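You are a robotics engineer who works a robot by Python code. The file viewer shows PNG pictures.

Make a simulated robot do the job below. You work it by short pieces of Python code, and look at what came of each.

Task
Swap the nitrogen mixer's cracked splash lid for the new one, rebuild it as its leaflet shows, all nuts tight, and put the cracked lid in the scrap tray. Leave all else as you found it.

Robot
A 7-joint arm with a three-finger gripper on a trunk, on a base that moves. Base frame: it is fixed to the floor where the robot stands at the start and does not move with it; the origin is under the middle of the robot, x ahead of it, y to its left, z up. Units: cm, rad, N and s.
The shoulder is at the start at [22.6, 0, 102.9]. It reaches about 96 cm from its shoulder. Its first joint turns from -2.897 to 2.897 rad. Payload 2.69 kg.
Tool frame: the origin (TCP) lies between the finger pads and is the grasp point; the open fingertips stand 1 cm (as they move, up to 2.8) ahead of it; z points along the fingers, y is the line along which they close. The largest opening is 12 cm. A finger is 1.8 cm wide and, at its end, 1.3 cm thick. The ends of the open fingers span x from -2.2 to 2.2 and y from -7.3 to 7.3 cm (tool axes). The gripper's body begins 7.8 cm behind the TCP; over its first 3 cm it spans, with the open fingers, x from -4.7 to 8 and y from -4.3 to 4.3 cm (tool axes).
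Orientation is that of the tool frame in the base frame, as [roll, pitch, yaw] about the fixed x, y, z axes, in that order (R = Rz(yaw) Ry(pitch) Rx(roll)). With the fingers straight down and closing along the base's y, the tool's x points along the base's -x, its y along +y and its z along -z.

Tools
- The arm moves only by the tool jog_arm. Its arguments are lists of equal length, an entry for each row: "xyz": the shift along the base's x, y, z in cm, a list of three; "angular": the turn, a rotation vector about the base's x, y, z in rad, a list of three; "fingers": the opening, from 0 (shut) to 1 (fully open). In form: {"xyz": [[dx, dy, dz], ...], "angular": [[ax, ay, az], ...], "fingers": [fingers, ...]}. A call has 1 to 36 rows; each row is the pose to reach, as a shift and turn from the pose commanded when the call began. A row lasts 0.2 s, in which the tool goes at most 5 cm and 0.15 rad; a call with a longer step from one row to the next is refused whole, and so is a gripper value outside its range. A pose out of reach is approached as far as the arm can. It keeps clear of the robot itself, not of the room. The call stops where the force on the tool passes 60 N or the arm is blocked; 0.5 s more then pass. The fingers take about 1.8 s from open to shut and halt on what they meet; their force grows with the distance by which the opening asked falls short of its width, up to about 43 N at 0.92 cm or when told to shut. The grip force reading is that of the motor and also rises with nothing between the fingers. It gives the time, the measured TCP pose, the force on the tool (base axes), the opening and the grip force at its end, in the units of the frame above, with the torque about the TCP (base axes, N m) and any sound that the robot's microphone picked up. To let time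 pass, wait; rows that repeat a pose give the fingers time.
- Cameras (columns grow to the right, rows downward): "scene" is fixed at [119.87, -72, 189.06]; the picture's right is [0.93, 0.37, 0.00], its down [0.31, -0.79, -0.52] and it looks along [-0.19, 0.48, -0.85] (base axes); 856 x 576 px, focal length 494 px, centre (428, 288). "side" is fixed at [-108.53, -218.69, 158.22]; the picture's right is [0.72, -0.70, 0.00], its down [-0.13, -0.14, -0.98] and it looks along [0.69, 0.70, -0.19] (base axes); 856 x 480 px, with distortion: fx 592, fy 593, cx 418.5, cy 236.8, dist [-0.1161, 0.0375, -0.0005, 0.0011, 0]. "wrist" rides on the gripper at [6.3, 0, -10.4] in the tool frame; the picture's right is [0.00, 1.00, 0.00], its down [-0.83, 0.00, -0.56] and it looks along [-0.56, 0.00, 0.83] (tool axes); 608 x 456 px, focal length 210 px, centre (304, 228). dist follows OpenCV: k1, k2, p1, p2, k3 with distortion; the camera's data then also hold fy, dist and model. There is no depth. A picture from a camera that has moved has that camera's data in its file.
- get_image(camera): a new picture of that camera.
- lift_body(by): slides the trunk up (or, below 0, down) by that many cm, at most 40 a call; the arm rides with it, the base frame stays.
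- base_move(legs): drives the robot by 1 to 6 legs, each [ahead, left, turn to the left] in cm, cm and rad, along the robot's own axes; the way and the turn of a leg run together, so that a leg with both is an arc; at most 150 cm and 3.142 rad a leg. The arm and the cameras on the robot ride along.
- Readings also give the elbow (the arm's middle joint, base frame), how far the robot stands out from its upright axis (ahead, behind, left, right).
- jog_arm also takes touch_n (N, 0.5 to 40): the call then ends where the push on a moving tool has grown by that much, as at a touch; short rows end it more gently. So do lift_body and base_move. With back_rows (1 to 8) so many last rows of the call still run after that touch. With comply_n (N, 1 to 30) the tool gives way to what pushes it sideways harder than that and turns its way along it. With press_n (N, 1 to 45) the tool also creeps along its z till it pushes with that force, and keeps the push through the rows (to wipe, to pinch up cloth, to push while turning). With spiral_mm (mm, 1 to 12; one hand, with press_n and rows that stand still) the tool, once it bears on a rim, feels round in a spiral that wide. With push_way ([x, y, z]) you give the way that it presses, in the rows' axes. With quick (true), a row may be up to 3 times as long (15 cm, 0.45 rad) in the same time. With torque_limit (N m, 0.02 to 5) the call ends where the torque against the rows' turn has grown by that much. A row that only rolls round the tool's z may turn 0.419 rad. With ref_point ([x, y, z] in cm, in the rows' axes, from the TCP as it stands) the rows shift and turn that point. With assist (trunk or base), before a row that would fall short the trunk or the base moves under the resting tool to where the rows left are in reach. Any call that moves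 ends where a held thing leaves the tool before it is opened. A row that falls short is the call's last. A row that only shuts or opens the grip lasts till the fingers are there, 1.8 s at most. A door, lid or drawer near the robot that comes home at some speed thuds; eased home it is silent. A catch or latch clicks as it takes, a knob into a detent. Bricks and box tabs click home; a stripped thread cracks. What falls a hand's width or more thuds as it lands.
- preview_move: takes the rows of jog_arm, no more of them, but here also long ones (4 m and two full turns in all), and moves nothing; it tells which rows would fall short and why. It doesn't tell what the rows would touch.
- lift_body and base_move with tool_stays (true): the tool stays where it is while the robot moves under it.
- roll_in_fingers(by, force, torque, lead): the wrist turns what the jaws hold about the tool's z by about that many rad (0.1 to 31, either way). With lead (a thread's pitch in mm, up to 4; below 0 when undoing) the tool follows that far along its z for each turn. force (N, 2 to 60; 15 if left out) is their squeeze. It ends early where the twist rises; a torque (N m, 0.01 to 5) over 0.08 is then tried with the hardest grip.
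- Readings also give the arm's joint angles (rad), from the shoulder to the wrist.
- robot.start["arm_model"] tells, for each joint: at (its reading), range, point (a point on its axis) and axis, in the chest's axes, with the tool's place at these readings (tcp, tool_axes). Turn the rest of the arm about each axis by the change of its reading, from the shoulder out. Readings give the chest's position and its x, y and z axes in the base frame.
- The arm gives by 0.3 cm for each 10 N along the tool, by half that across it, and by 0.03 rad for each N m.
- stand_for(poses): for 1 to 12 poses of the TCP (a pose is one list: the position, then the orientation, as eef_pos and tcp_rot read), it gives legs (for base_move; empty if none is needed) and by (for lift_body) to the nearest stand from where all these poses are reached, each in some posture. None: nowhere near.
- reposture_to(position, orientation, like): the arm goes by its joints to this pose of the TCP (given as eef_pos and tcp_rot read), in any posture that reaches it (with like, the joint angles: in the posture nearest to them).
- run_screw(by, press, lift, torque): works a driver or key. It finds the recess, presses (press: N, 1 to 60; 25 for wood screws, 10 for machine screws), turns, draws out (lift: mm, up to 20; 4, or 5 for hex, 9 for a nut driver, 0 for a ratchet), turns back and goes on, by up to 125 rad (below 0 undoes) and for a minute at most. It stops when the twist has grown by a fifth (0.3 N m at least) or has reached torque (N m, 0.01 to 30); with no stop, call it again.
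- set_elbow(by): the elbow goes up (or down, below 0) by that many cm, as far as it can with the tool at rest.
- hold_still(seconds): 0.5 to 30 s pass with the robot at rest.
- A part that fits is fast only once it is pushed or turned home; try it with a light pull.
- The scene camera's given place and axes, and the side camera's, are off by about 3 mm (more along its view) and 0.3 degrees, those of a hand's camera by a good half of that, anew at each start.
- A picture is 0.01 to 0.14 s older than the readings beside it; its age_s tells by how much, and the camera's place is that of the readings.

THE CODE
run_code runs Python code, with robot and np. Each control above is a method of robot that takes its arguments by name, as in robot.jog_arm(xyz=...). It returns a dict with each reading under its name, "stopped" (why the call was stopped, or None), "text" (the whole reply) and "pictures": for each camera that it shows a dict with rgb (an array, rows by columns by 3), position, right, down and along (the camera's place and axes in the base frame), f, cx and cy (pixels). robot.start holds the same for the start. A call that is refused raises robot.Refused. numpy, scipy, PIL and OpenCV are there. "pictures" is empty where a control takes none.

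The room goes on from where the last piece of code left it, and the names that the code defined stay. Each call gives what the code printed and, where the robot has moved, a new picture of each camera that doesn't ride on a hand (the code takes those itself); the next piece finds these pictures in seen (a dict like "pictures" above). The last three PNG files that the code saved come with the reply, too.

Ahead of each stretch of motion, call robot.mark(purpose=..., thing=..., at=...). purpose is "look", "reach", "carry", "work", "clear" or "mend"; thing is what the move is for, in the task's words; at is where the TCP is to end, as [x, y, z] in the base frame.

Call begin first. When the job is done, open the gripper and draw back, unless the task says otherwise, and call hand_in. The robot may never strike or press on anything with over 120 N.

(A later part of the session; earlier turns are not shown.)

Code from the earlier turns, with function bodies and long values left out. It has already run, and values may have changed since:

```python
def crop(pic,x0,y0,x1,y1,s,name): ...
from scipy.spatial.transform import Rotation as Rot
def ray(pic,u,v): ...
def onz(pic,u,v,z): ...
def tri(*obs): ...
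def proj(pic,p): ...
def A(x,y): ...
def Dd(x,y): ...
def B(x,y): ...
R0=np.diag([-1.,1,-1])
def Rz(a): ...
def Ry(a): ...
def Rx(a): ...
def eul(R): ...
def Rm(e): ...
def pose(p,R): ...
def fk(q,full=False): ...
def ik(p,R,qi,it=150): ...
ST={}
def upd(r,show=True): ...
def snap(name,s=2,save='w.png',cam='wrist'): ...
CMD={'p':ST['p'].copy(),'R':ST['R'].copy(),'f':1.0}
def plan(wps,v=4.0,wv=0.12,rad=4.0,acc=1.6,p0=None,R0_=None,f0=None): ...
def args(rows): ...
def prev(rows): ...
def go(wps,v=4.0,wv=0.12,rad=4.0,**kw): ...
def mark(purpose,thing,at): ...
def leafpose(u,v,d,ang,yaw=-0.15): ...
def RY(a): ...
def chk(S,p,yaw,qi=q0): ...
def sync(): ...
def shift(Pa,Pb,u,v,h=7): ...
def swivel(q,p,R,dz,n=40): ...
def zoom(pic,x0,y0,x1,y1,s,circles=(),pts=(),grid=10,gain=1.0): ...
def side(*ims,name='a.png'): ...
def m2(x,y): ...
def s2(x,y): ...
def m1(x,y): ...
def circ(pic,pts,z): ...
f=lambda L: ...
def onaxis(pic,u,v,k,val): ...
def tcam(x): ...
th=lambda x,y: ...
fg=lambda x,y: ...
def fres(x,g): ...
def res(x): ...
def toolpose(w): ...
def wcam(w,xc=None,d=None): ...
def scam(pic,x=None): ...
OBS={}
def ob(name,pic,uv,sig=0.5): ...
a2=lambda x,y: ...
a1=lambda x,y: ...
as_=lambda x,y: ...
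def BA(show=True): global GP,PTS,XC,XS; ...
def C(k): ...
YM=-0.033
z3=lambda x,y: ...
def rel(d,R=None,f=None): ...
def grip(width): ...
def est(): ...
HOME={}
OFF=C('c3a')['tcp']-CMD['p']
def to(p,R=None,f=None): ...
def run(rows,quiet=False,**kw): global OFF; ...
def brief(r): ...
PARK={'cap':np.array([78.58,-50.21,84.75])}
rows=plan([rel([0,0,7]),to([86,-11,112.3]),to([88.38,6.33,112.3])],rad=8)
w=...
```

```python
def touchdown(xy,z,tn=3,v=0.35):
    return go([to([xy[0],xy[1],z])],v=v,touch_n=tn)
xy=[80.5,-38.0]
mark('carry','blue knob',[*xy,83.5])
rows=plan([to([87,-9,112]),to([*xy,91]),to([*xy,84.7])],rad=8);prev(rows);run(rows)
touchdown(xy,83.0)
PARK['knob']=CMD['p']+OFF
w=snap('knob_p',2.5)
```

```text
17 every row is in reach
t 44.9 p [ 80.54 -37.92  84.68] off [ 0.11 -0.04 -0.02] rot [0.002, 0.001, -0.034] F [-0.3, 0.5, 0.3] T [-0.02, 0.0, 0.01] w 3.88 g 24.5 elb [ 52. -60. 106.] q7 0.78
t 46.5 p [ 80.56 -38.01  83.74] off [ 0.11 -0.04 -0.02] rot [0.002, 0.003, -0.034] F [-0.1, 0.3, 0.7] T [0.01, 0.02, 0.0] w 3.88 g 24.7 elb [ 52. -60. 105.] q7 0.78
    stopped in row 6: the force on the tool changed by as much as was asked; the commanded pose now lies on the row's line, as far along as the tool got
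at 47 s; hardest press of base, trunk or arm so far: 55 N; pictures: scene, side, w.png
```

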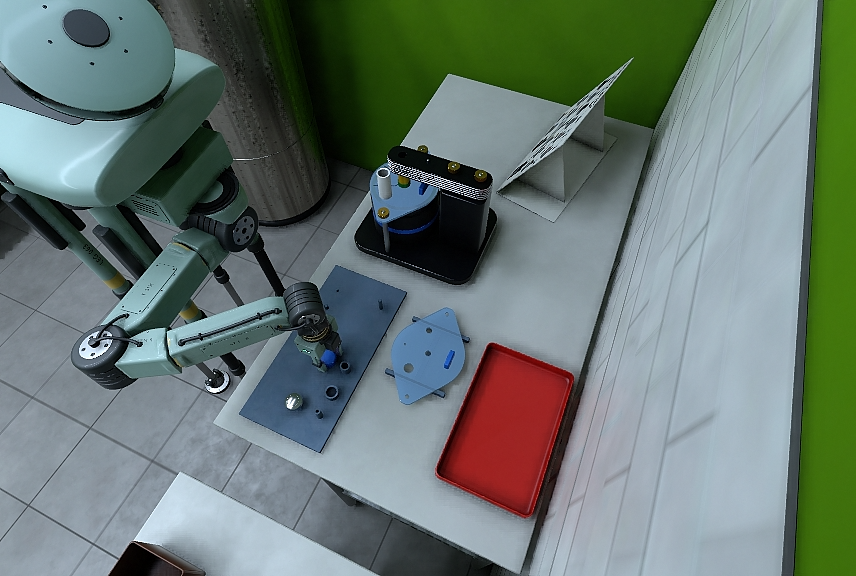

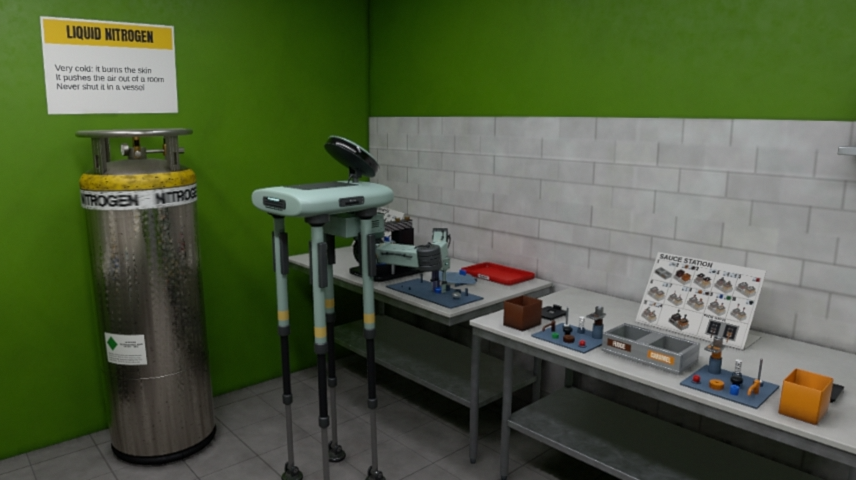

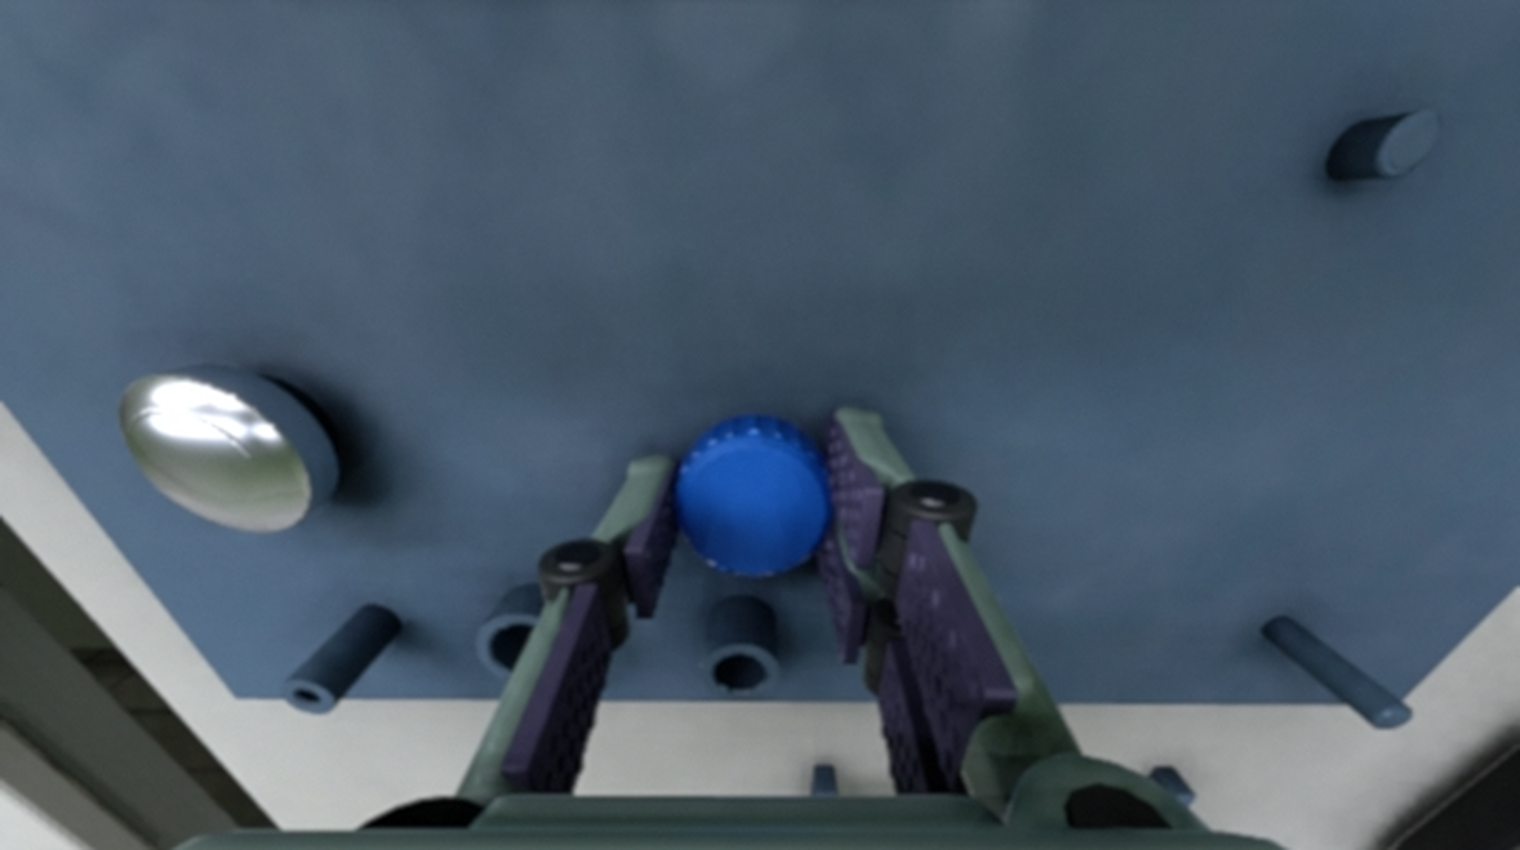

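```python
mark('clear','blue knob',[*xy,88])
grip(5.2)
mark('reach','front head nut',[94.8,6.12,109.65])
rows=plan([rel([0,0,8]),to([91,-10,111.8],None,4.4/12),to([94.8,6.2,112.0])],rad=8)
prev(rows);run(rows)
w=snap('nA_a',2.5)
zoom(C('nA_a'),255,50,355,280,5.5,circles=[(94.8,6.12,108,1.47),(101.3,5.92,108,1.47)],pts=[(88.38,6.3,107.3)],gain=1.8).save('a.png')
zoom(C('nA_a'),275,155,330,210,18,circles=[(94.8,6.12,108,1.47)],gain=1.5).save('b.png')
```

```text
t 47.3 p [ 80.56 -38.    83.74] off [ 0.12 -0.05 -0.02] rot [0.002, 0.003, -0.034] F [0.1, 0.2, 0.7] T [-0.02, 0.0, 0.02] w 5.17 g 0.1 elb [ 52. -60. 105.] q7 0.782
    mean force: [-0.3, 0.22, 0.29]
18 every row is in reach
t 51.3 p [ 94.83   6.24 112.06] off [ 0.15 -0.02  0.02] rot [-0.006, 0.005, -0.031] F [0.0, -0.2, -0.4] T [-0.02, -0.04, 0.0] w 4.5 g 0.0 elb [ 82. -25. 121.] q7 1.307
at 51 s; hardest press of base, trunk or arm so far: 55 N; pictures: scene, side, w.png, a.png, b.png
```

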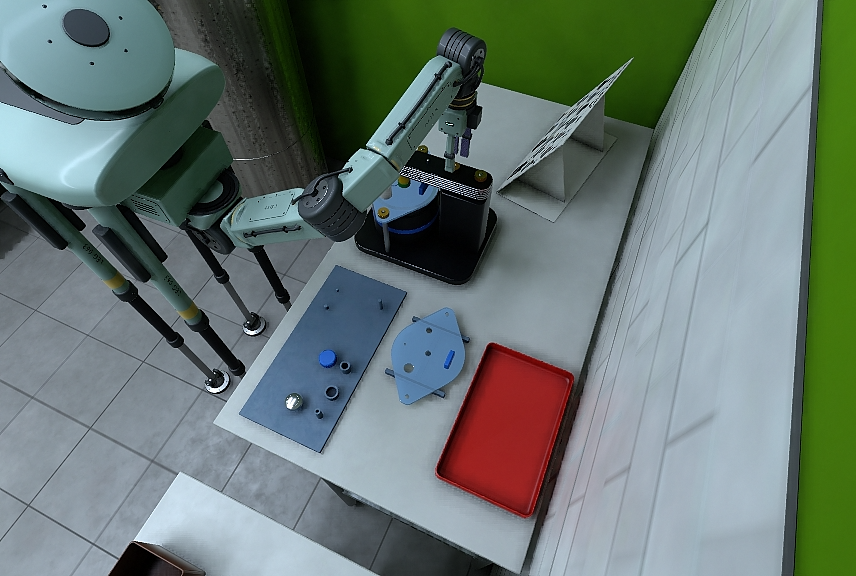

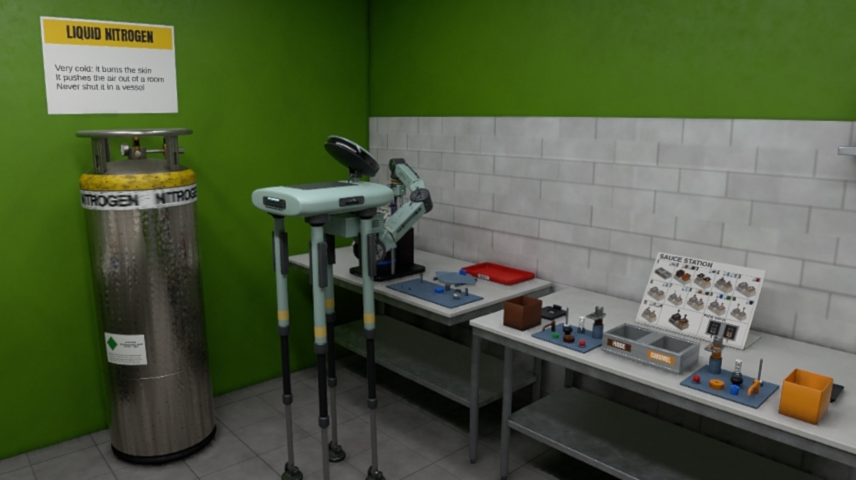

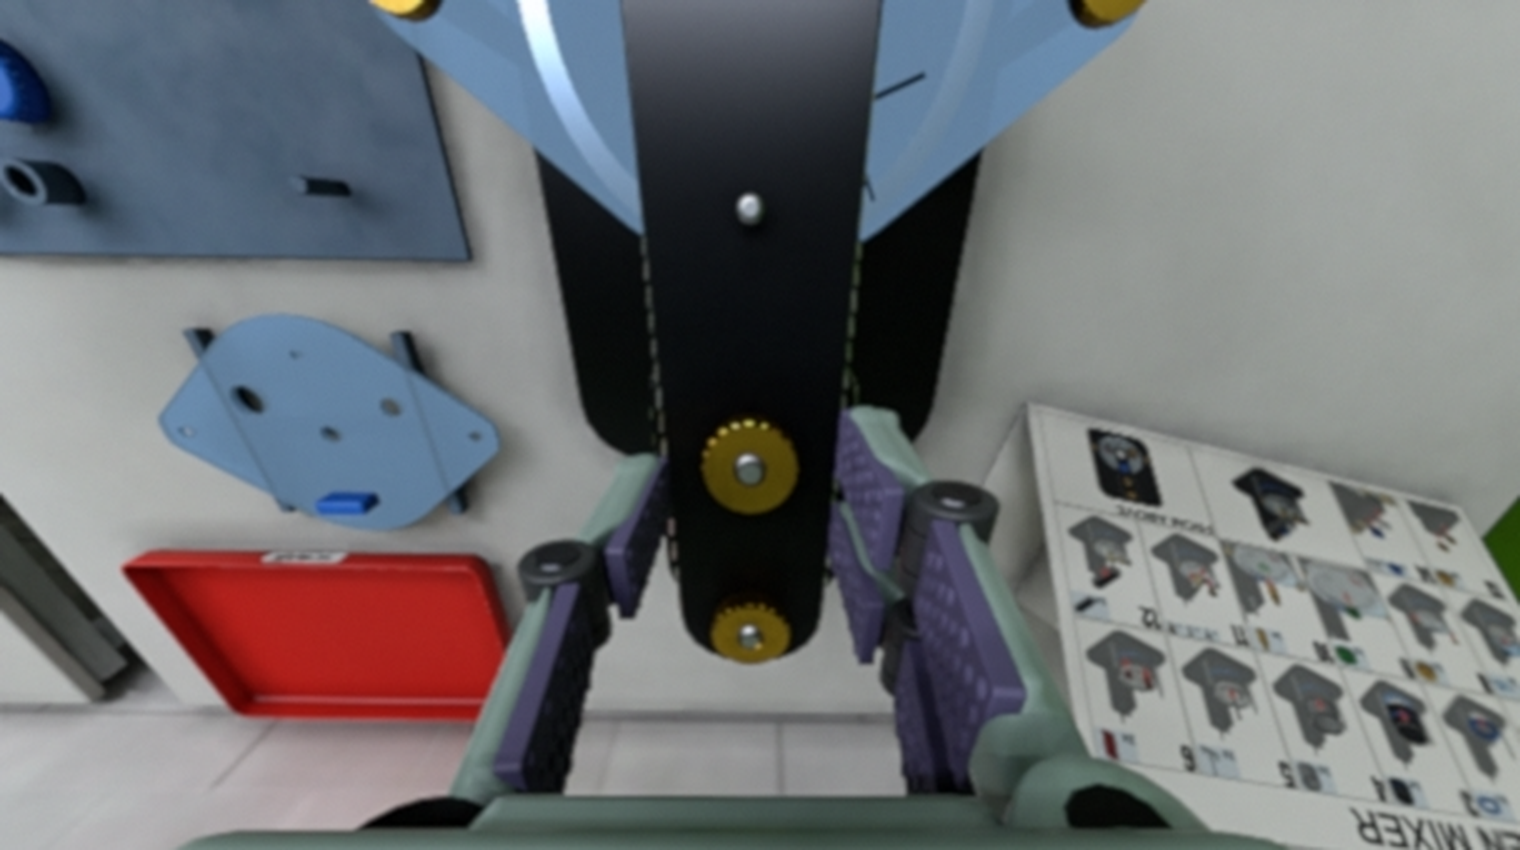

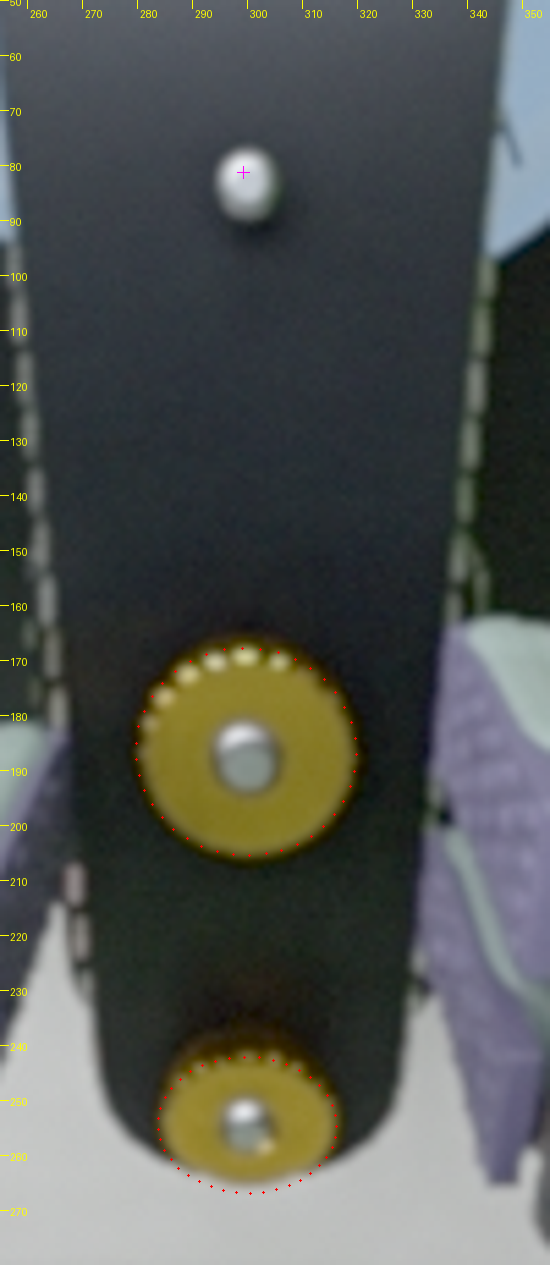

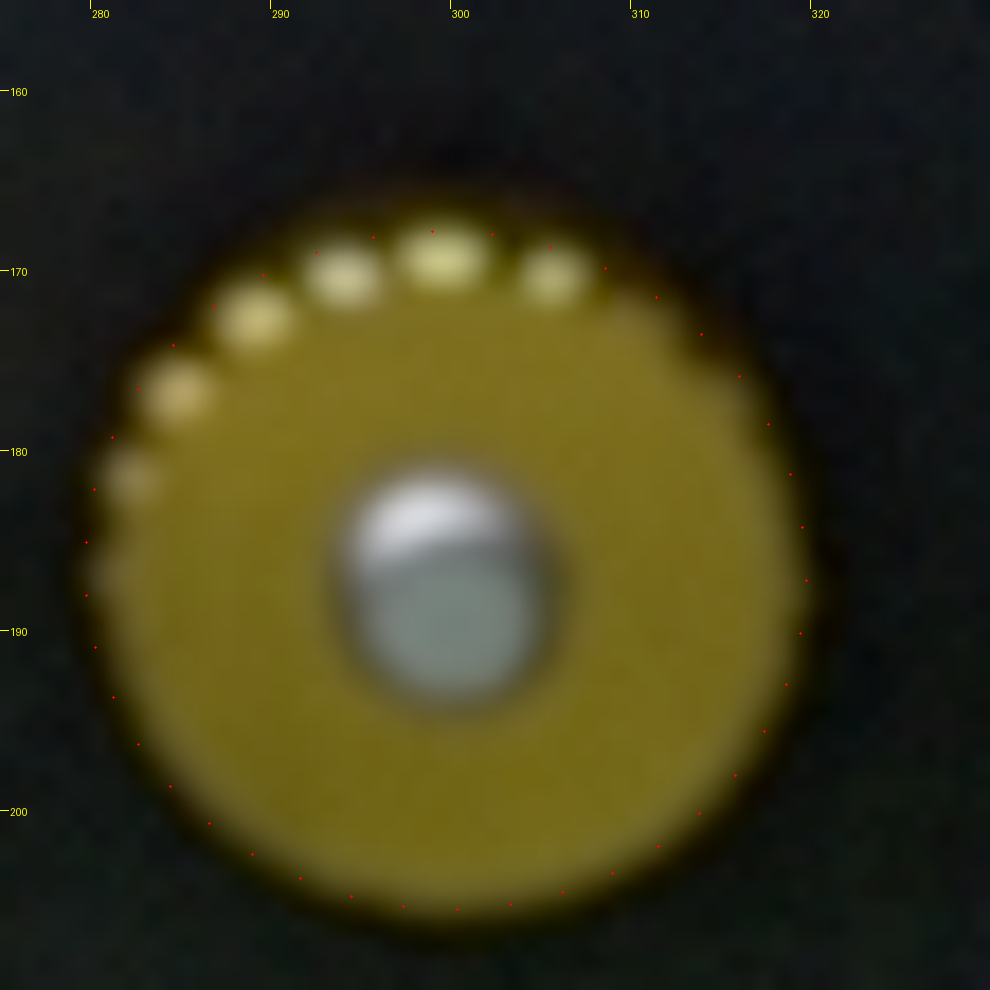

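```python
def roll(**kw):
    global OFF
    r=upd(robot.roll_in_fingers(**kw),False)
    w=snap('_',save=None);pm,Rm_=toolpose(w);ST['pm']=pm;ST['Rm']=Rm_
    CMD['p']=pm-OFF;CMD['R']=Rm_;CMD['f']=r['width']/12
    brief(r);return r
go([rel([-0.01,-0.11,-2.38],None,3.9/12)],v=2)
snap('nA_0',save=None);print(CMD['p'])
mark('work','front head nut',ST['pm'])
r=roll(by=-6.28,force=30,torque=1.5,lead=-1.25)
w=snap('nA_1',2.5)
side(zoom(C('nA_0'),265,160,340,235,10,gain=1.5),zoom(C('nA_1'),265,160,340,235,10,gain=1.5))
```

```text
t 52.9 p [ 94.73   6.15 109.71] off [ 0.12 -0.01  0.04] rot [-0.002, 0.004, -0.032] F [-0.3, -0.2, 0.2] T [-0.03, 0.01, 0.0] w 3.91 g 0.1 elb [ 83. -25. 120.] q7 1.335
[ 94.67   6.14 109.64]
t 75.3 p [ 94.66   6.14 109.81] off [ 0.12 -0.01  0.04] rot [-0.005, -0.004, 3.107] F [-0.6, 0.5, 0.3] T [0.0, -0.01, 0.01] w 3.8 g 0.0 elb [ 85. -24. 116.] q7 -1.752
    mean force: [0.09, 0.04, 0.03]
    fingers rolled: -6.283
    strokes: 3
at 75 s; hardest press of base, trunk or arm so far: 55 N; pictures: scene, side, w.png, a.png
```

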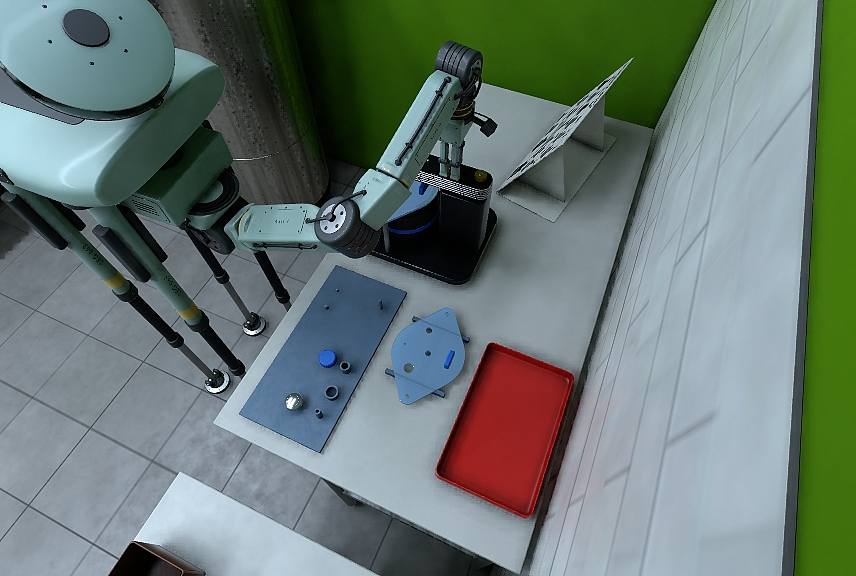

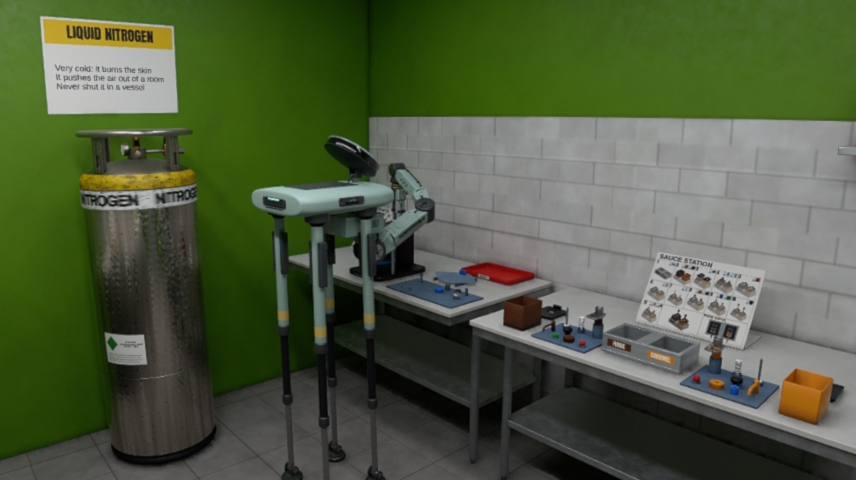

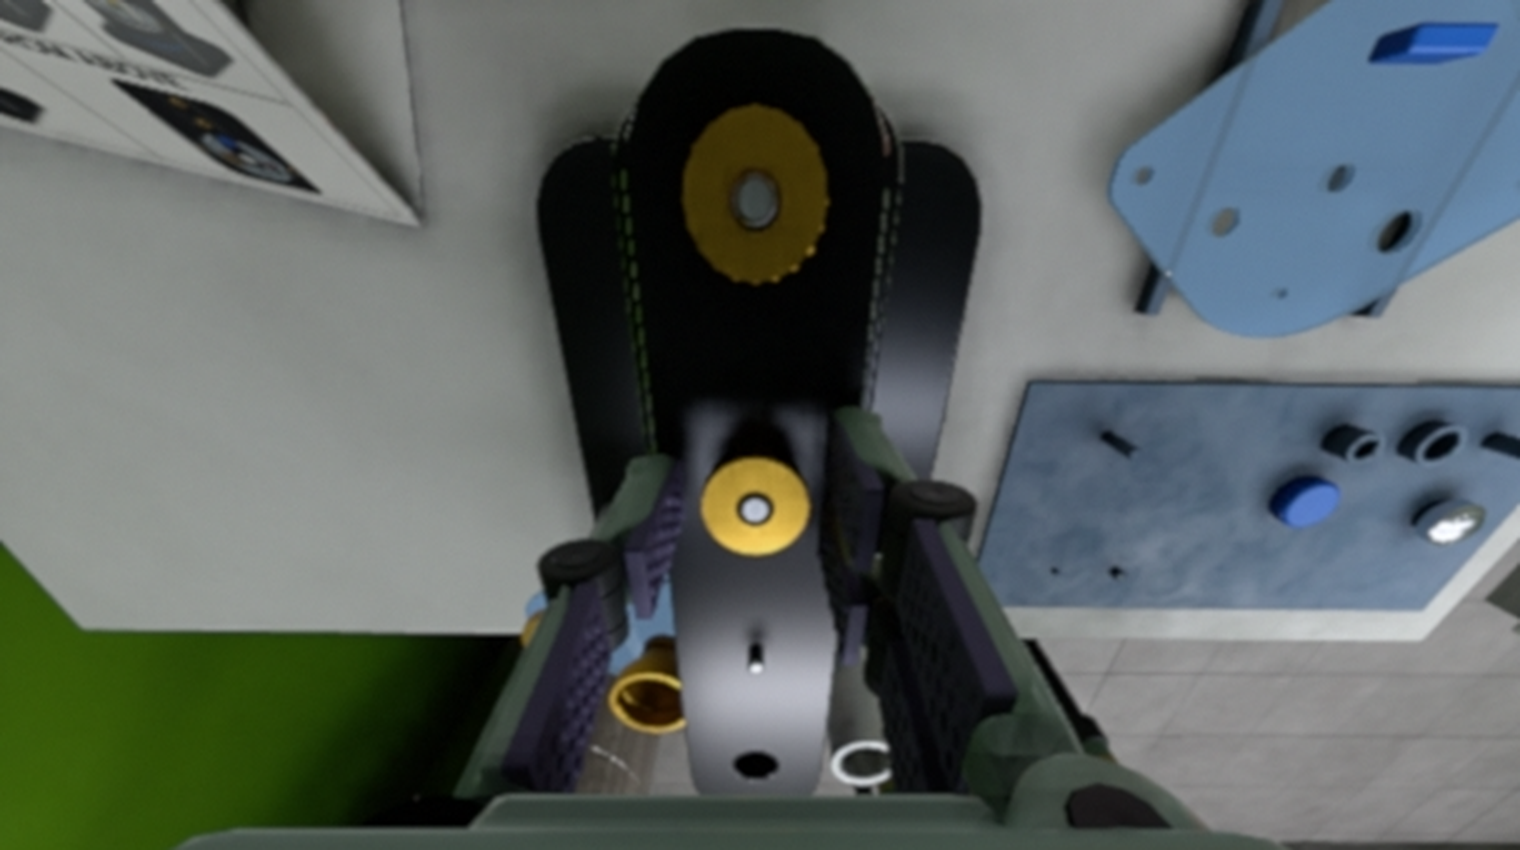

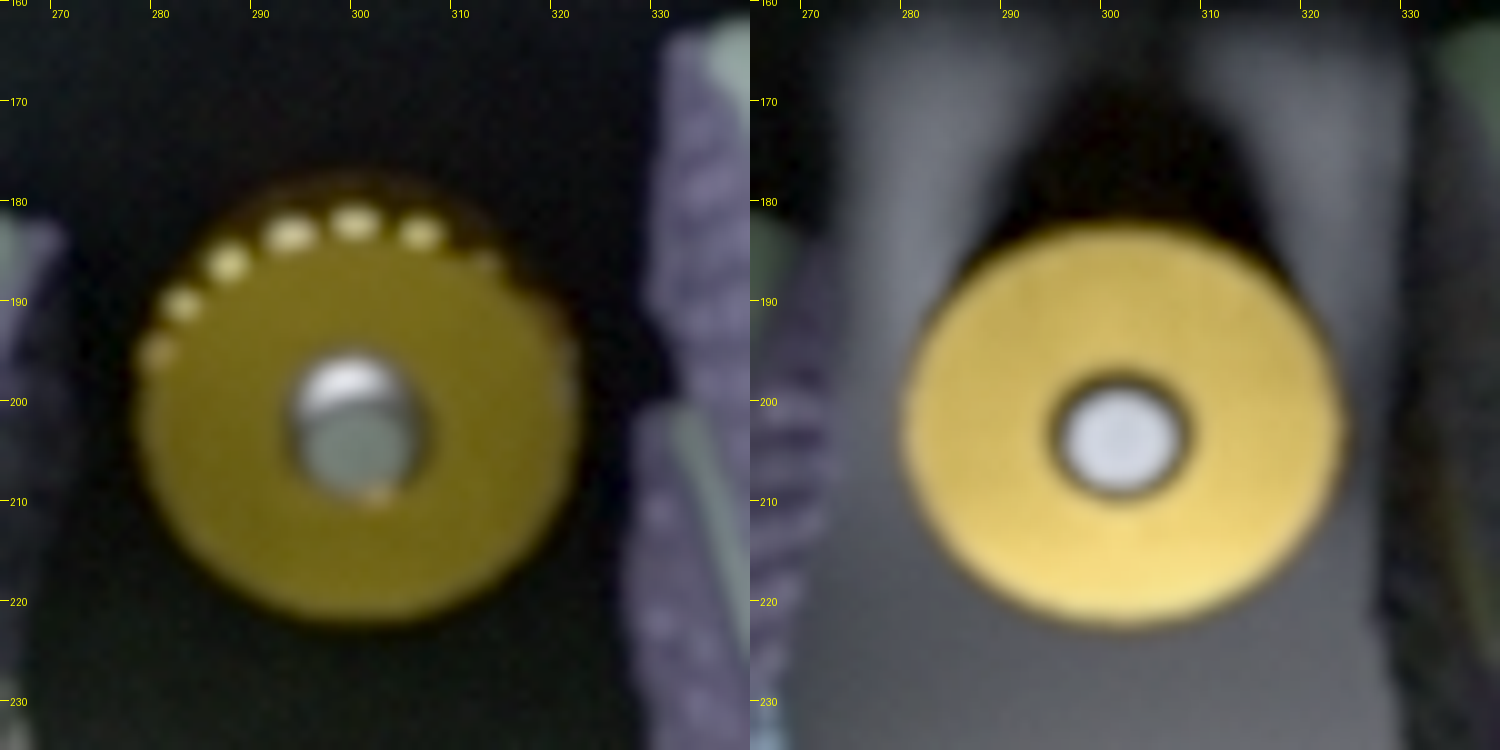

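```python
import time
t0=time.time()
r=roll(by=-31,force=20,lead=-1.25)
print(time.time()-t0)
w=snap('nA_2',2.5)
zoom(C('nA_2'),265,160,340,235,10,gain=1.5).save('a.png')
```

```text
t 143.7 p [ 94.76   6.07 110.08] off [ 0.12 -0.01  0.04] rot [0.002, 0.005, -2.306] F [0.1, 0.1, 0.9] T [-0.02, -0.01, 0.0] w 3.8 g 0.1 elb [ 84. -24. 117.] q7 -2.628
    mean force: [0.15, 0.03, -0.16]
    fingers rolled: -16.581
    strokes: 6
58.513222217559814
at 144 s; hardest press of base, trunk or arm so far: 55 N; pictures: scene, side, w.png, a.png
```

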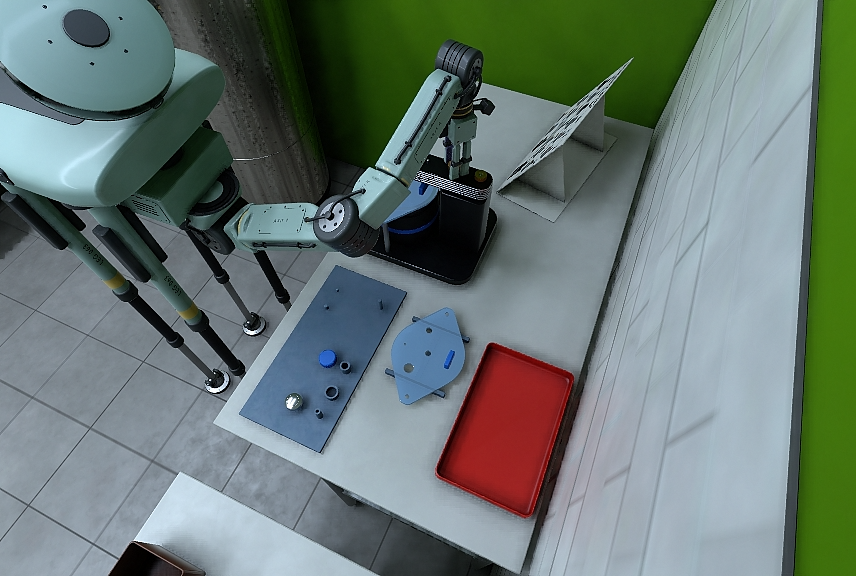

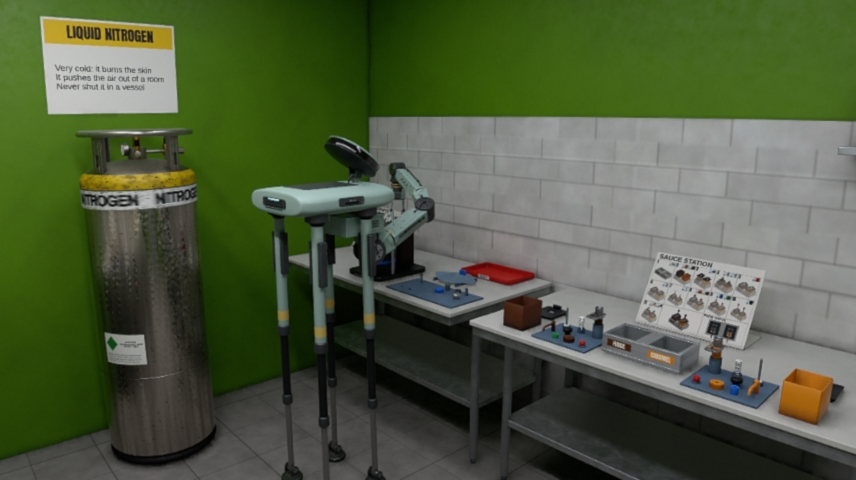

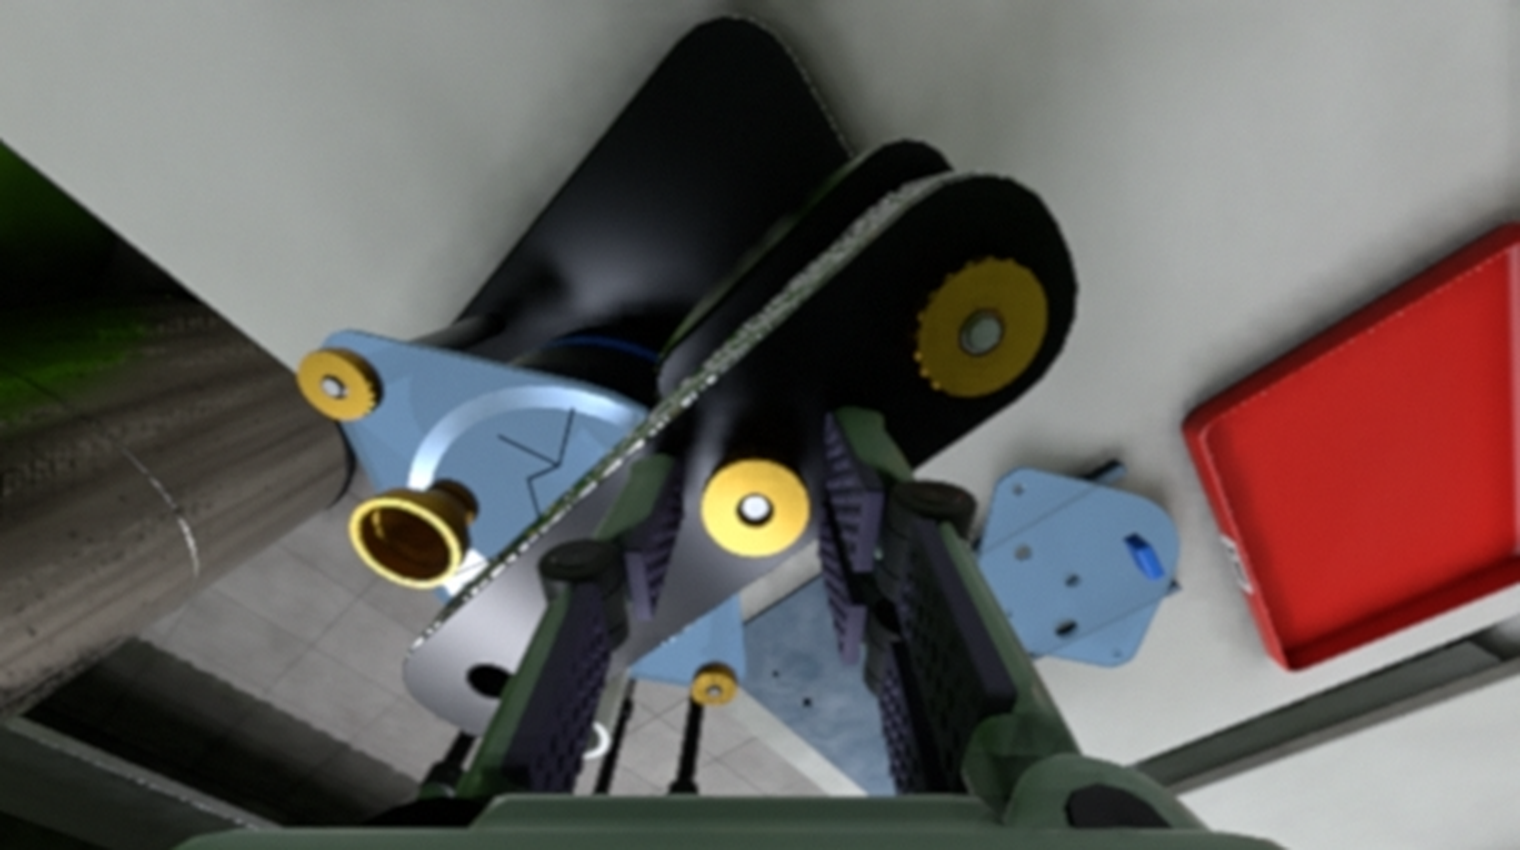

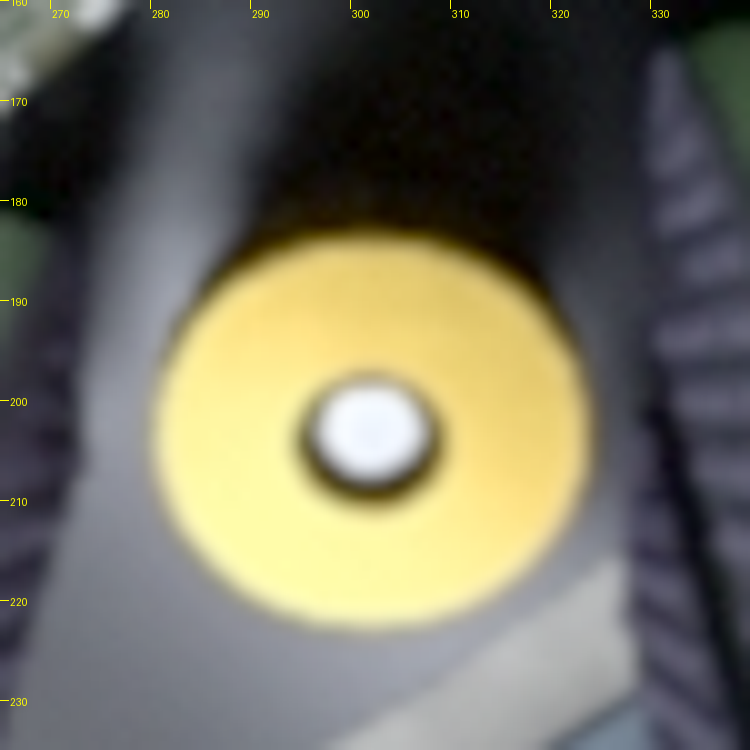

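```python
print(r['text'])
tot=22.86
for i in range(1):
    r=roll(by=-31,force=20,lead=-1.25)
    tot+=-r.get('fingers rolled',0);print('total',tot)
    if r['width']<3.3 or r['stopped']: break
w=snap('nA_3',2.5)
zoom(C('nA_3'),265,160,340,235,10,gain=1.2).save('a.png')
```

```text
time: 143.7
eef_pos: [94.8, 6.12, 110.2]
tcp_rot: [-3.139, -0.003, 0.836]
wrist_force: [0.1, 0.1, 0.9]
mean force: [0.15, 0.03, -0.16]
torque: [-0.02, -0.01, 0.0]
width: 3.8
gripper_force: 0.1
joint angles: [0.117, 1.943, -1.178, 1.321, 1.869, -2.016, -2.628]
elbow: [84.5, -24.34, 117.09]
trunk travel left (down, up): [-60.3, 1.0]
robot x, y, heading: [28.15, -23.56, 0.0]
stands out: [72.9, 30.6, 37.1, 30.6]
chest position: [41.18, -23.81, 102.71]
chest axes: [[1.0, 0.0006, 0.0], [-0.0006, 1.0, 0.0], [0.0, 0.0, 1.0]]
hardest press of base, trunk or arm so far: 55 N
stops so far: 1
fingers rolled: -16.581
strokes: 6
t 159.5 p [ 94.57   6.14 110.58] off [ 0.12 -0.01  0.04] rot [0.003, 0.002, -2.306] F [0.6, -1.0, -0.3] T [-0.03, 0.0, 0.02] w 2.53 g 43.1 elb [ 84. -24. 118.] q7 -2.634
    fingers rolled: -3.142
    strokes: 2
    stopped: it has come off its thread and is still held
total 26.002
at 159 s; hardest press of base, trunk or arm so far: 55 N; pictures: scene, side, w.png, a.png
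```

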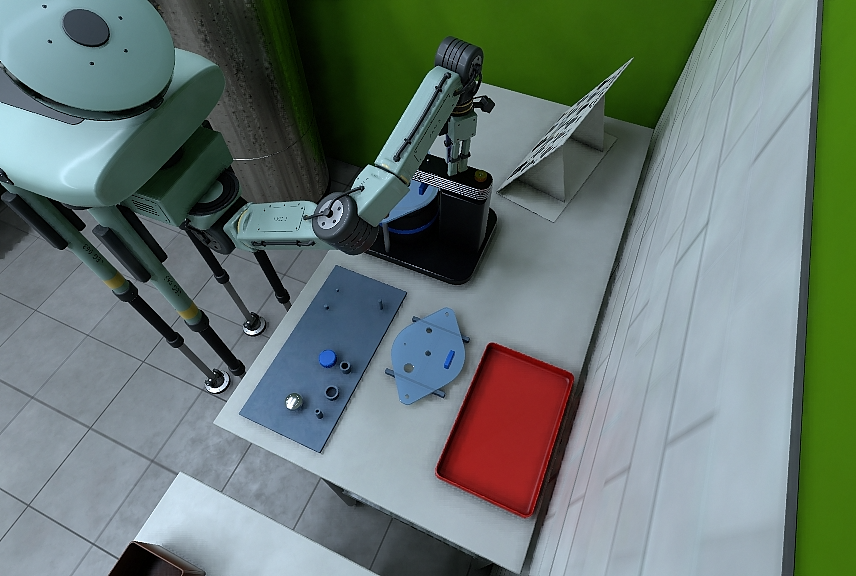

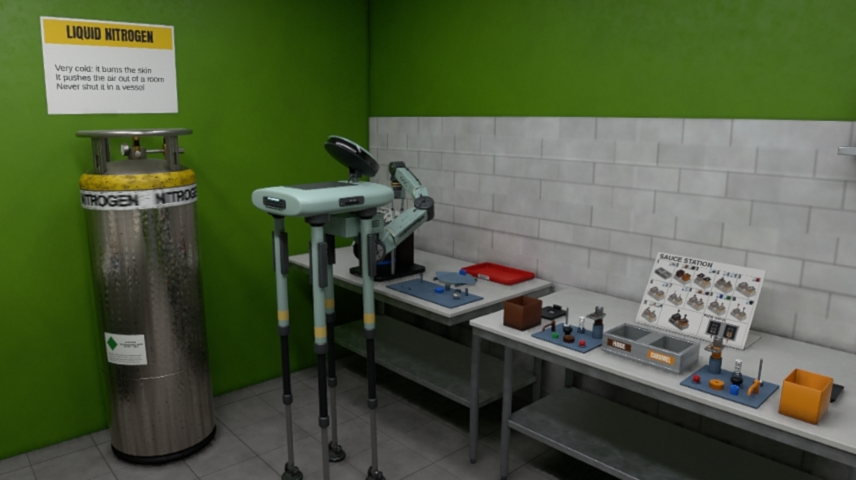

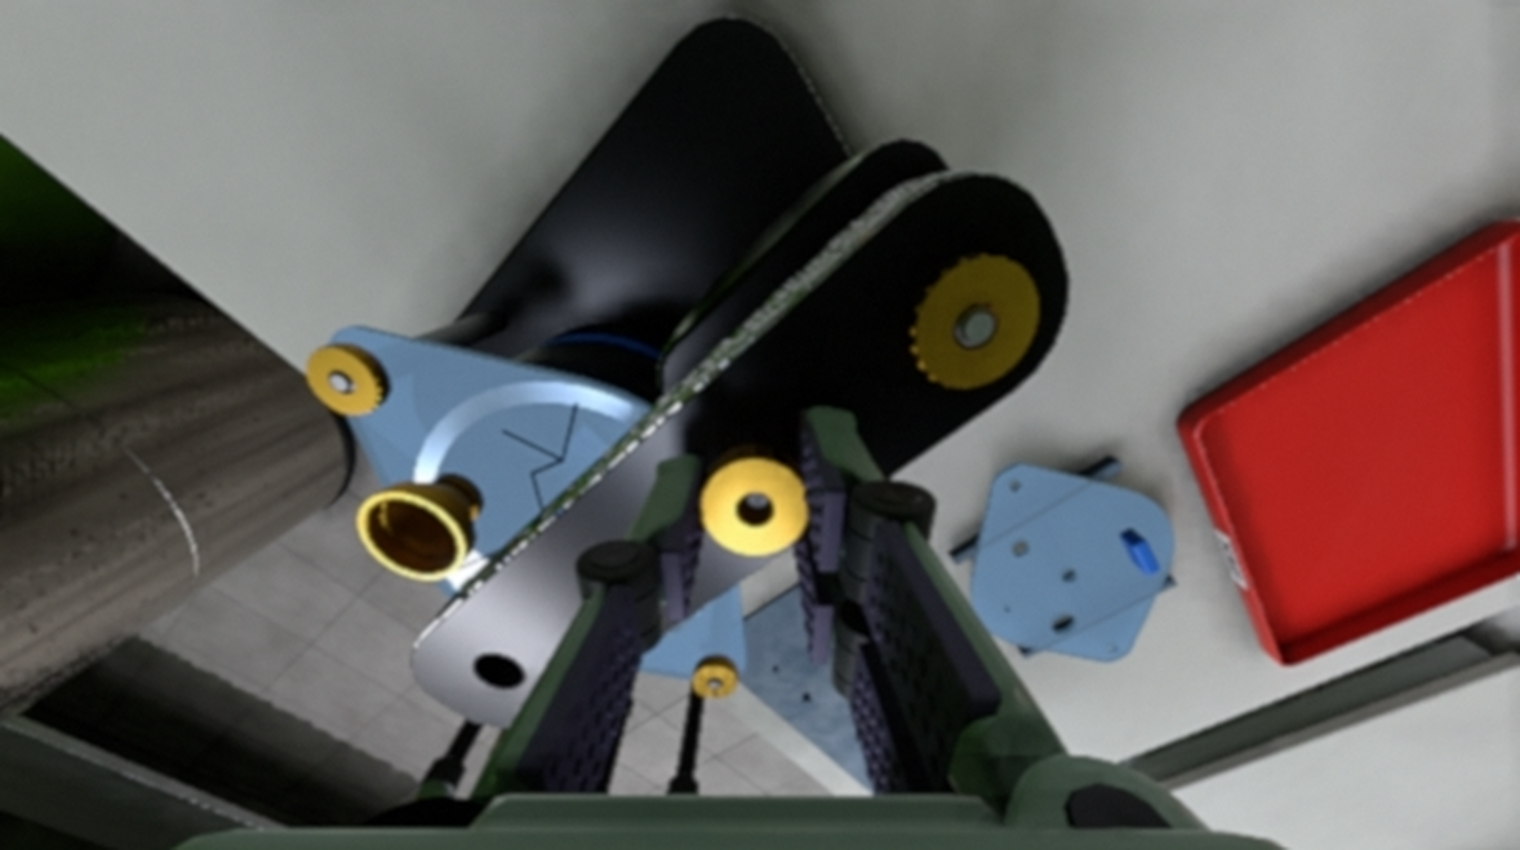

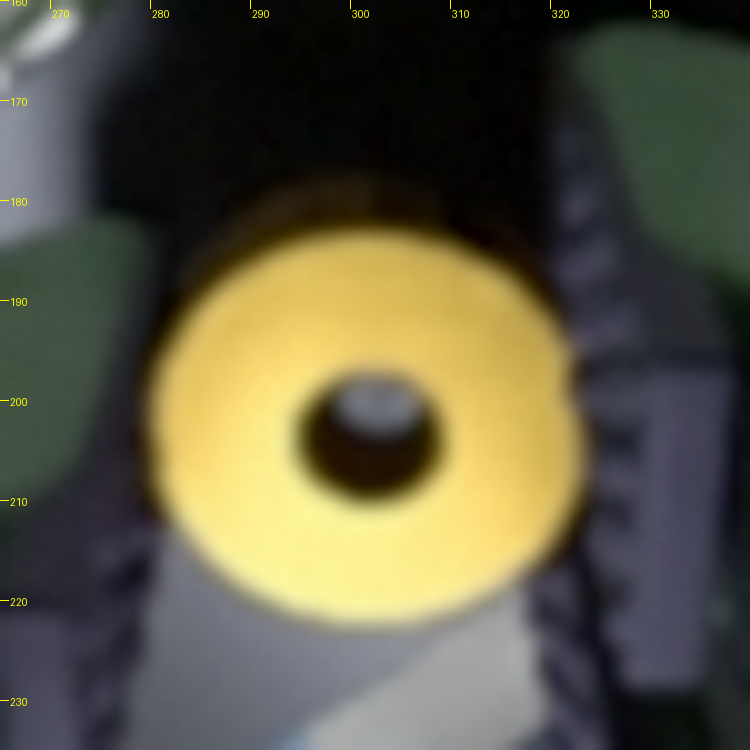

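```python
CMD['f']=0.0
Y90=YM+np.pi/2
def yaw_now(): return float(np.arctan2(*(CMD['R']@R0.T)[[1,0],0]))
CMD['R']=RY(-2.306)
xy=[86.3,-26.5]
mark('carry','front head nut',[*xy,83.8])
go([rel([0,0,1.6])],v=1,touch_n=10)
snap('nA_up',save=None)
rows=plan([to([93,-8,112],RY(3.3)),to([*xy,91],RY(Y90)),to([*xy,84.7])],rad=8,wv=0.14);prev(rows)
if not ST['r']['stopped']:
    run(rows)
    touchdown(xy,83.0)
    PARK['nA']=CMD['p']+OFF
w=snap('nA_p',2.5)
```

```text
t 160.8 p [ 94.67   6.02 112.3 ] off [ 0.15 -0.05  0.08] rot [0.002, 0.002, -2.306] F [0.1, 1.8, -0.5] T [0.04, -0.03, -0.01] w 2.53 g 43.1 elb [ 83. -24. 119.] q7 -2.662
22 every row is in reach
t 165.6 p [ 86.24 -26.47  84.76] off [ 0.12 -0.03  0.13] rot [-0.003, 0.0, 1.54] F [0.6, 0.2, -1.4] T [0.0, -0.02, 0.01] w 2.53 g 43.5 elb [ 65. -56. 111.] q7 -0.489
t 167.3 p [ 86.34 -26.51  83.75] off [ 0.12 -0.03  0.13] rot [-0.003, 0.0, 1.54] F [0.3, 0.1, 0.1] T [-0.03, -0.02, 0.02] w 2.53 g 42.8 elb [ 66. -56. 111.] q7 -0.483
    stopped in row 6: the force on the tool changed by as much as was asked; the commanded pose now lies on the row's line, as far along as the tool got
at 167 s; hardest press of base, trunk or arm so far: 55 N; pictures: scene, side, w.png
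```

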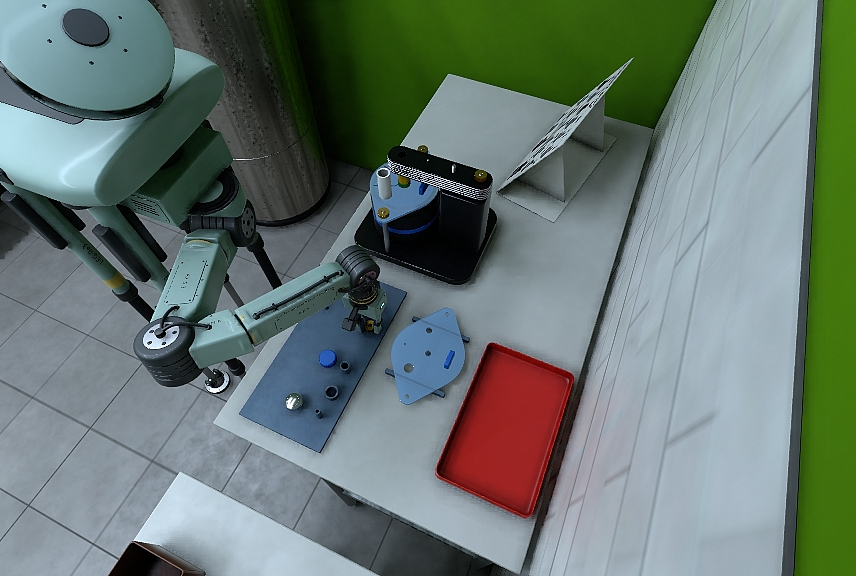

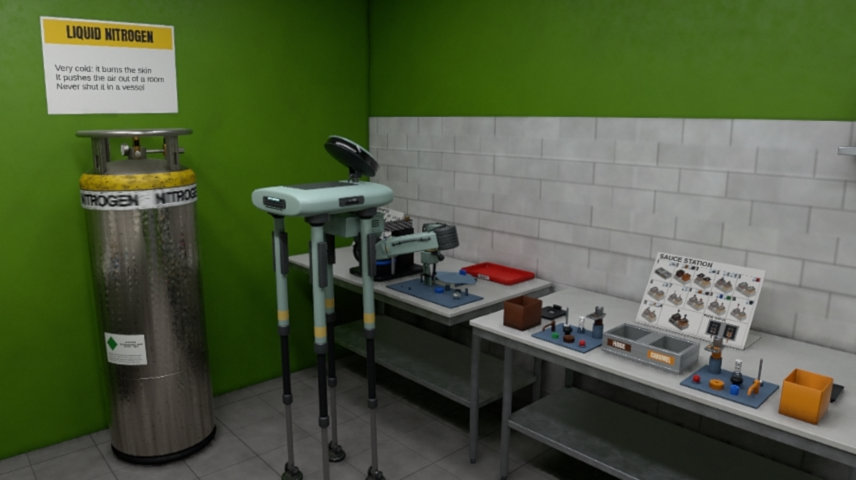

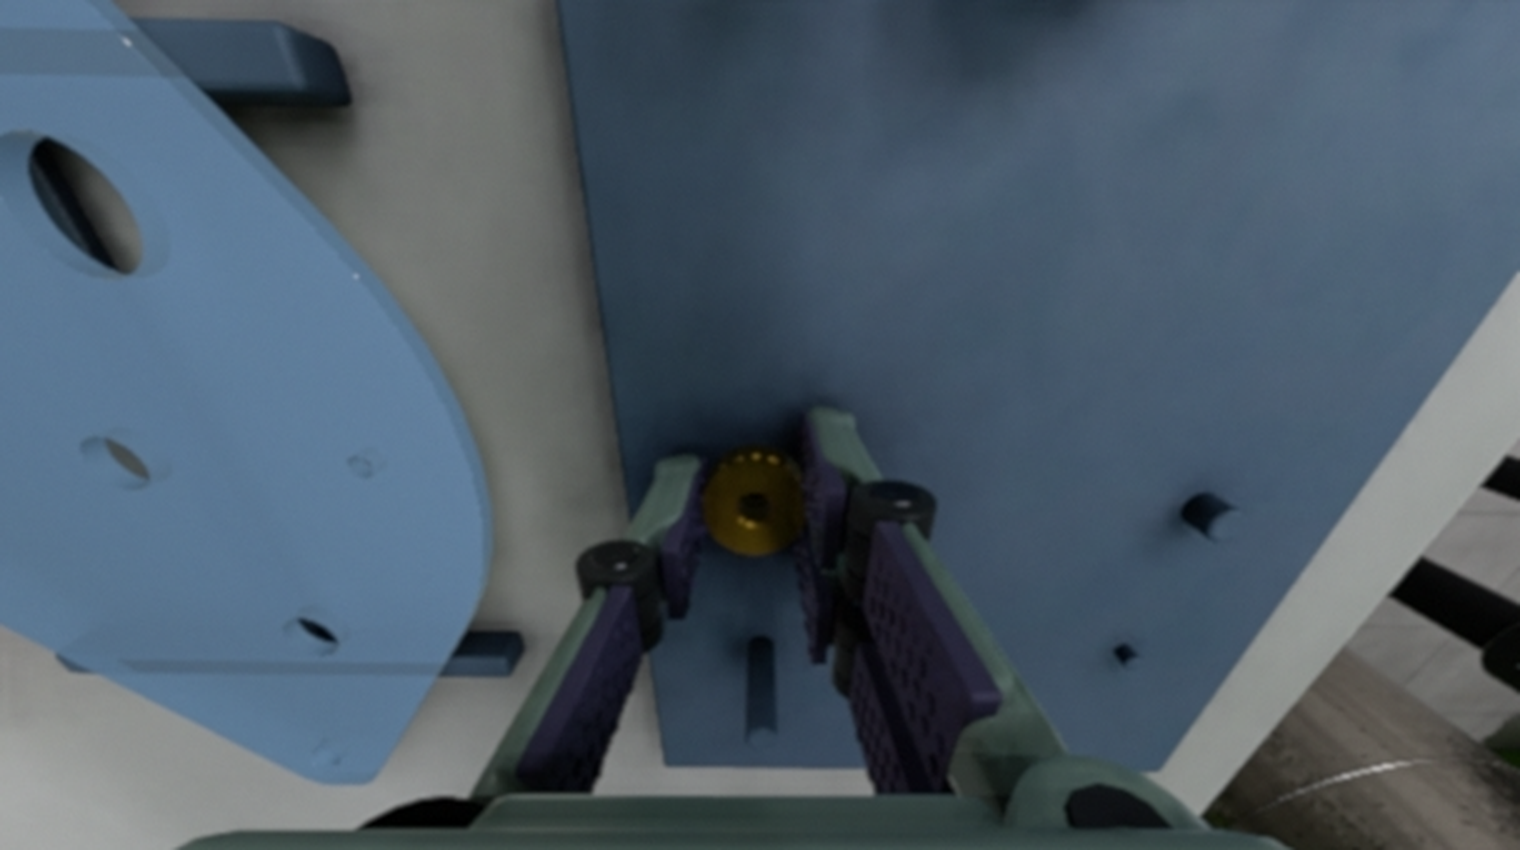

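```python
mark('clear','front head nut',[*xy,88])
grip(3.9)
mark('reach','rear head nut',[101.28,5.92,109.7])
rows=plan([rel([0,0,8]),to([98,-8,111.8],RY(YM+0.3)),to([101.28,5.92,111.8],RY(YM))],rad=8,wv=0.14)
prev(rows);run(rows)
w=snap('nB_a',2.5)
side(zoom(C('nB_a'),275,160,330,215,14,circles=[(101.28,5.92,108,1.47)],gain=1.5),zoom(C('nB_a'),280,60,325,115,14,circles=[(94.8,6.13,108.2,0.4)],gain=1.5))
```

```text
t 167.8 p [ 86.34 -26.51  83.75] off [ 0.13 -0.03  0.13] rot [-0.003, 0.0, 1.54] F [-0.9, -0.2, -0.6] T [0.0, 0.02, 0.01] w 3.87 g 0.0 elb [ 66. -56. 111.] q7 -0.483
    mean force: [0.04, -0.17, 0.1]
17 every row is in reach
t 171.7 p [101.35   5.78 111.71] off [ 0.19 -0.13  0.06] rot [-0.004, 0.004, -0.035] F [-0.7, -0.5, 0.1] T [0.02, -0.03, -0.02] w 3.87 g 0.0 elb [ 82. -21. 121.] q7 1.086
at 172 s; hardest press of base, trunk or arm so far: 55 N; pictures: scene, side, w.png, a.png
```

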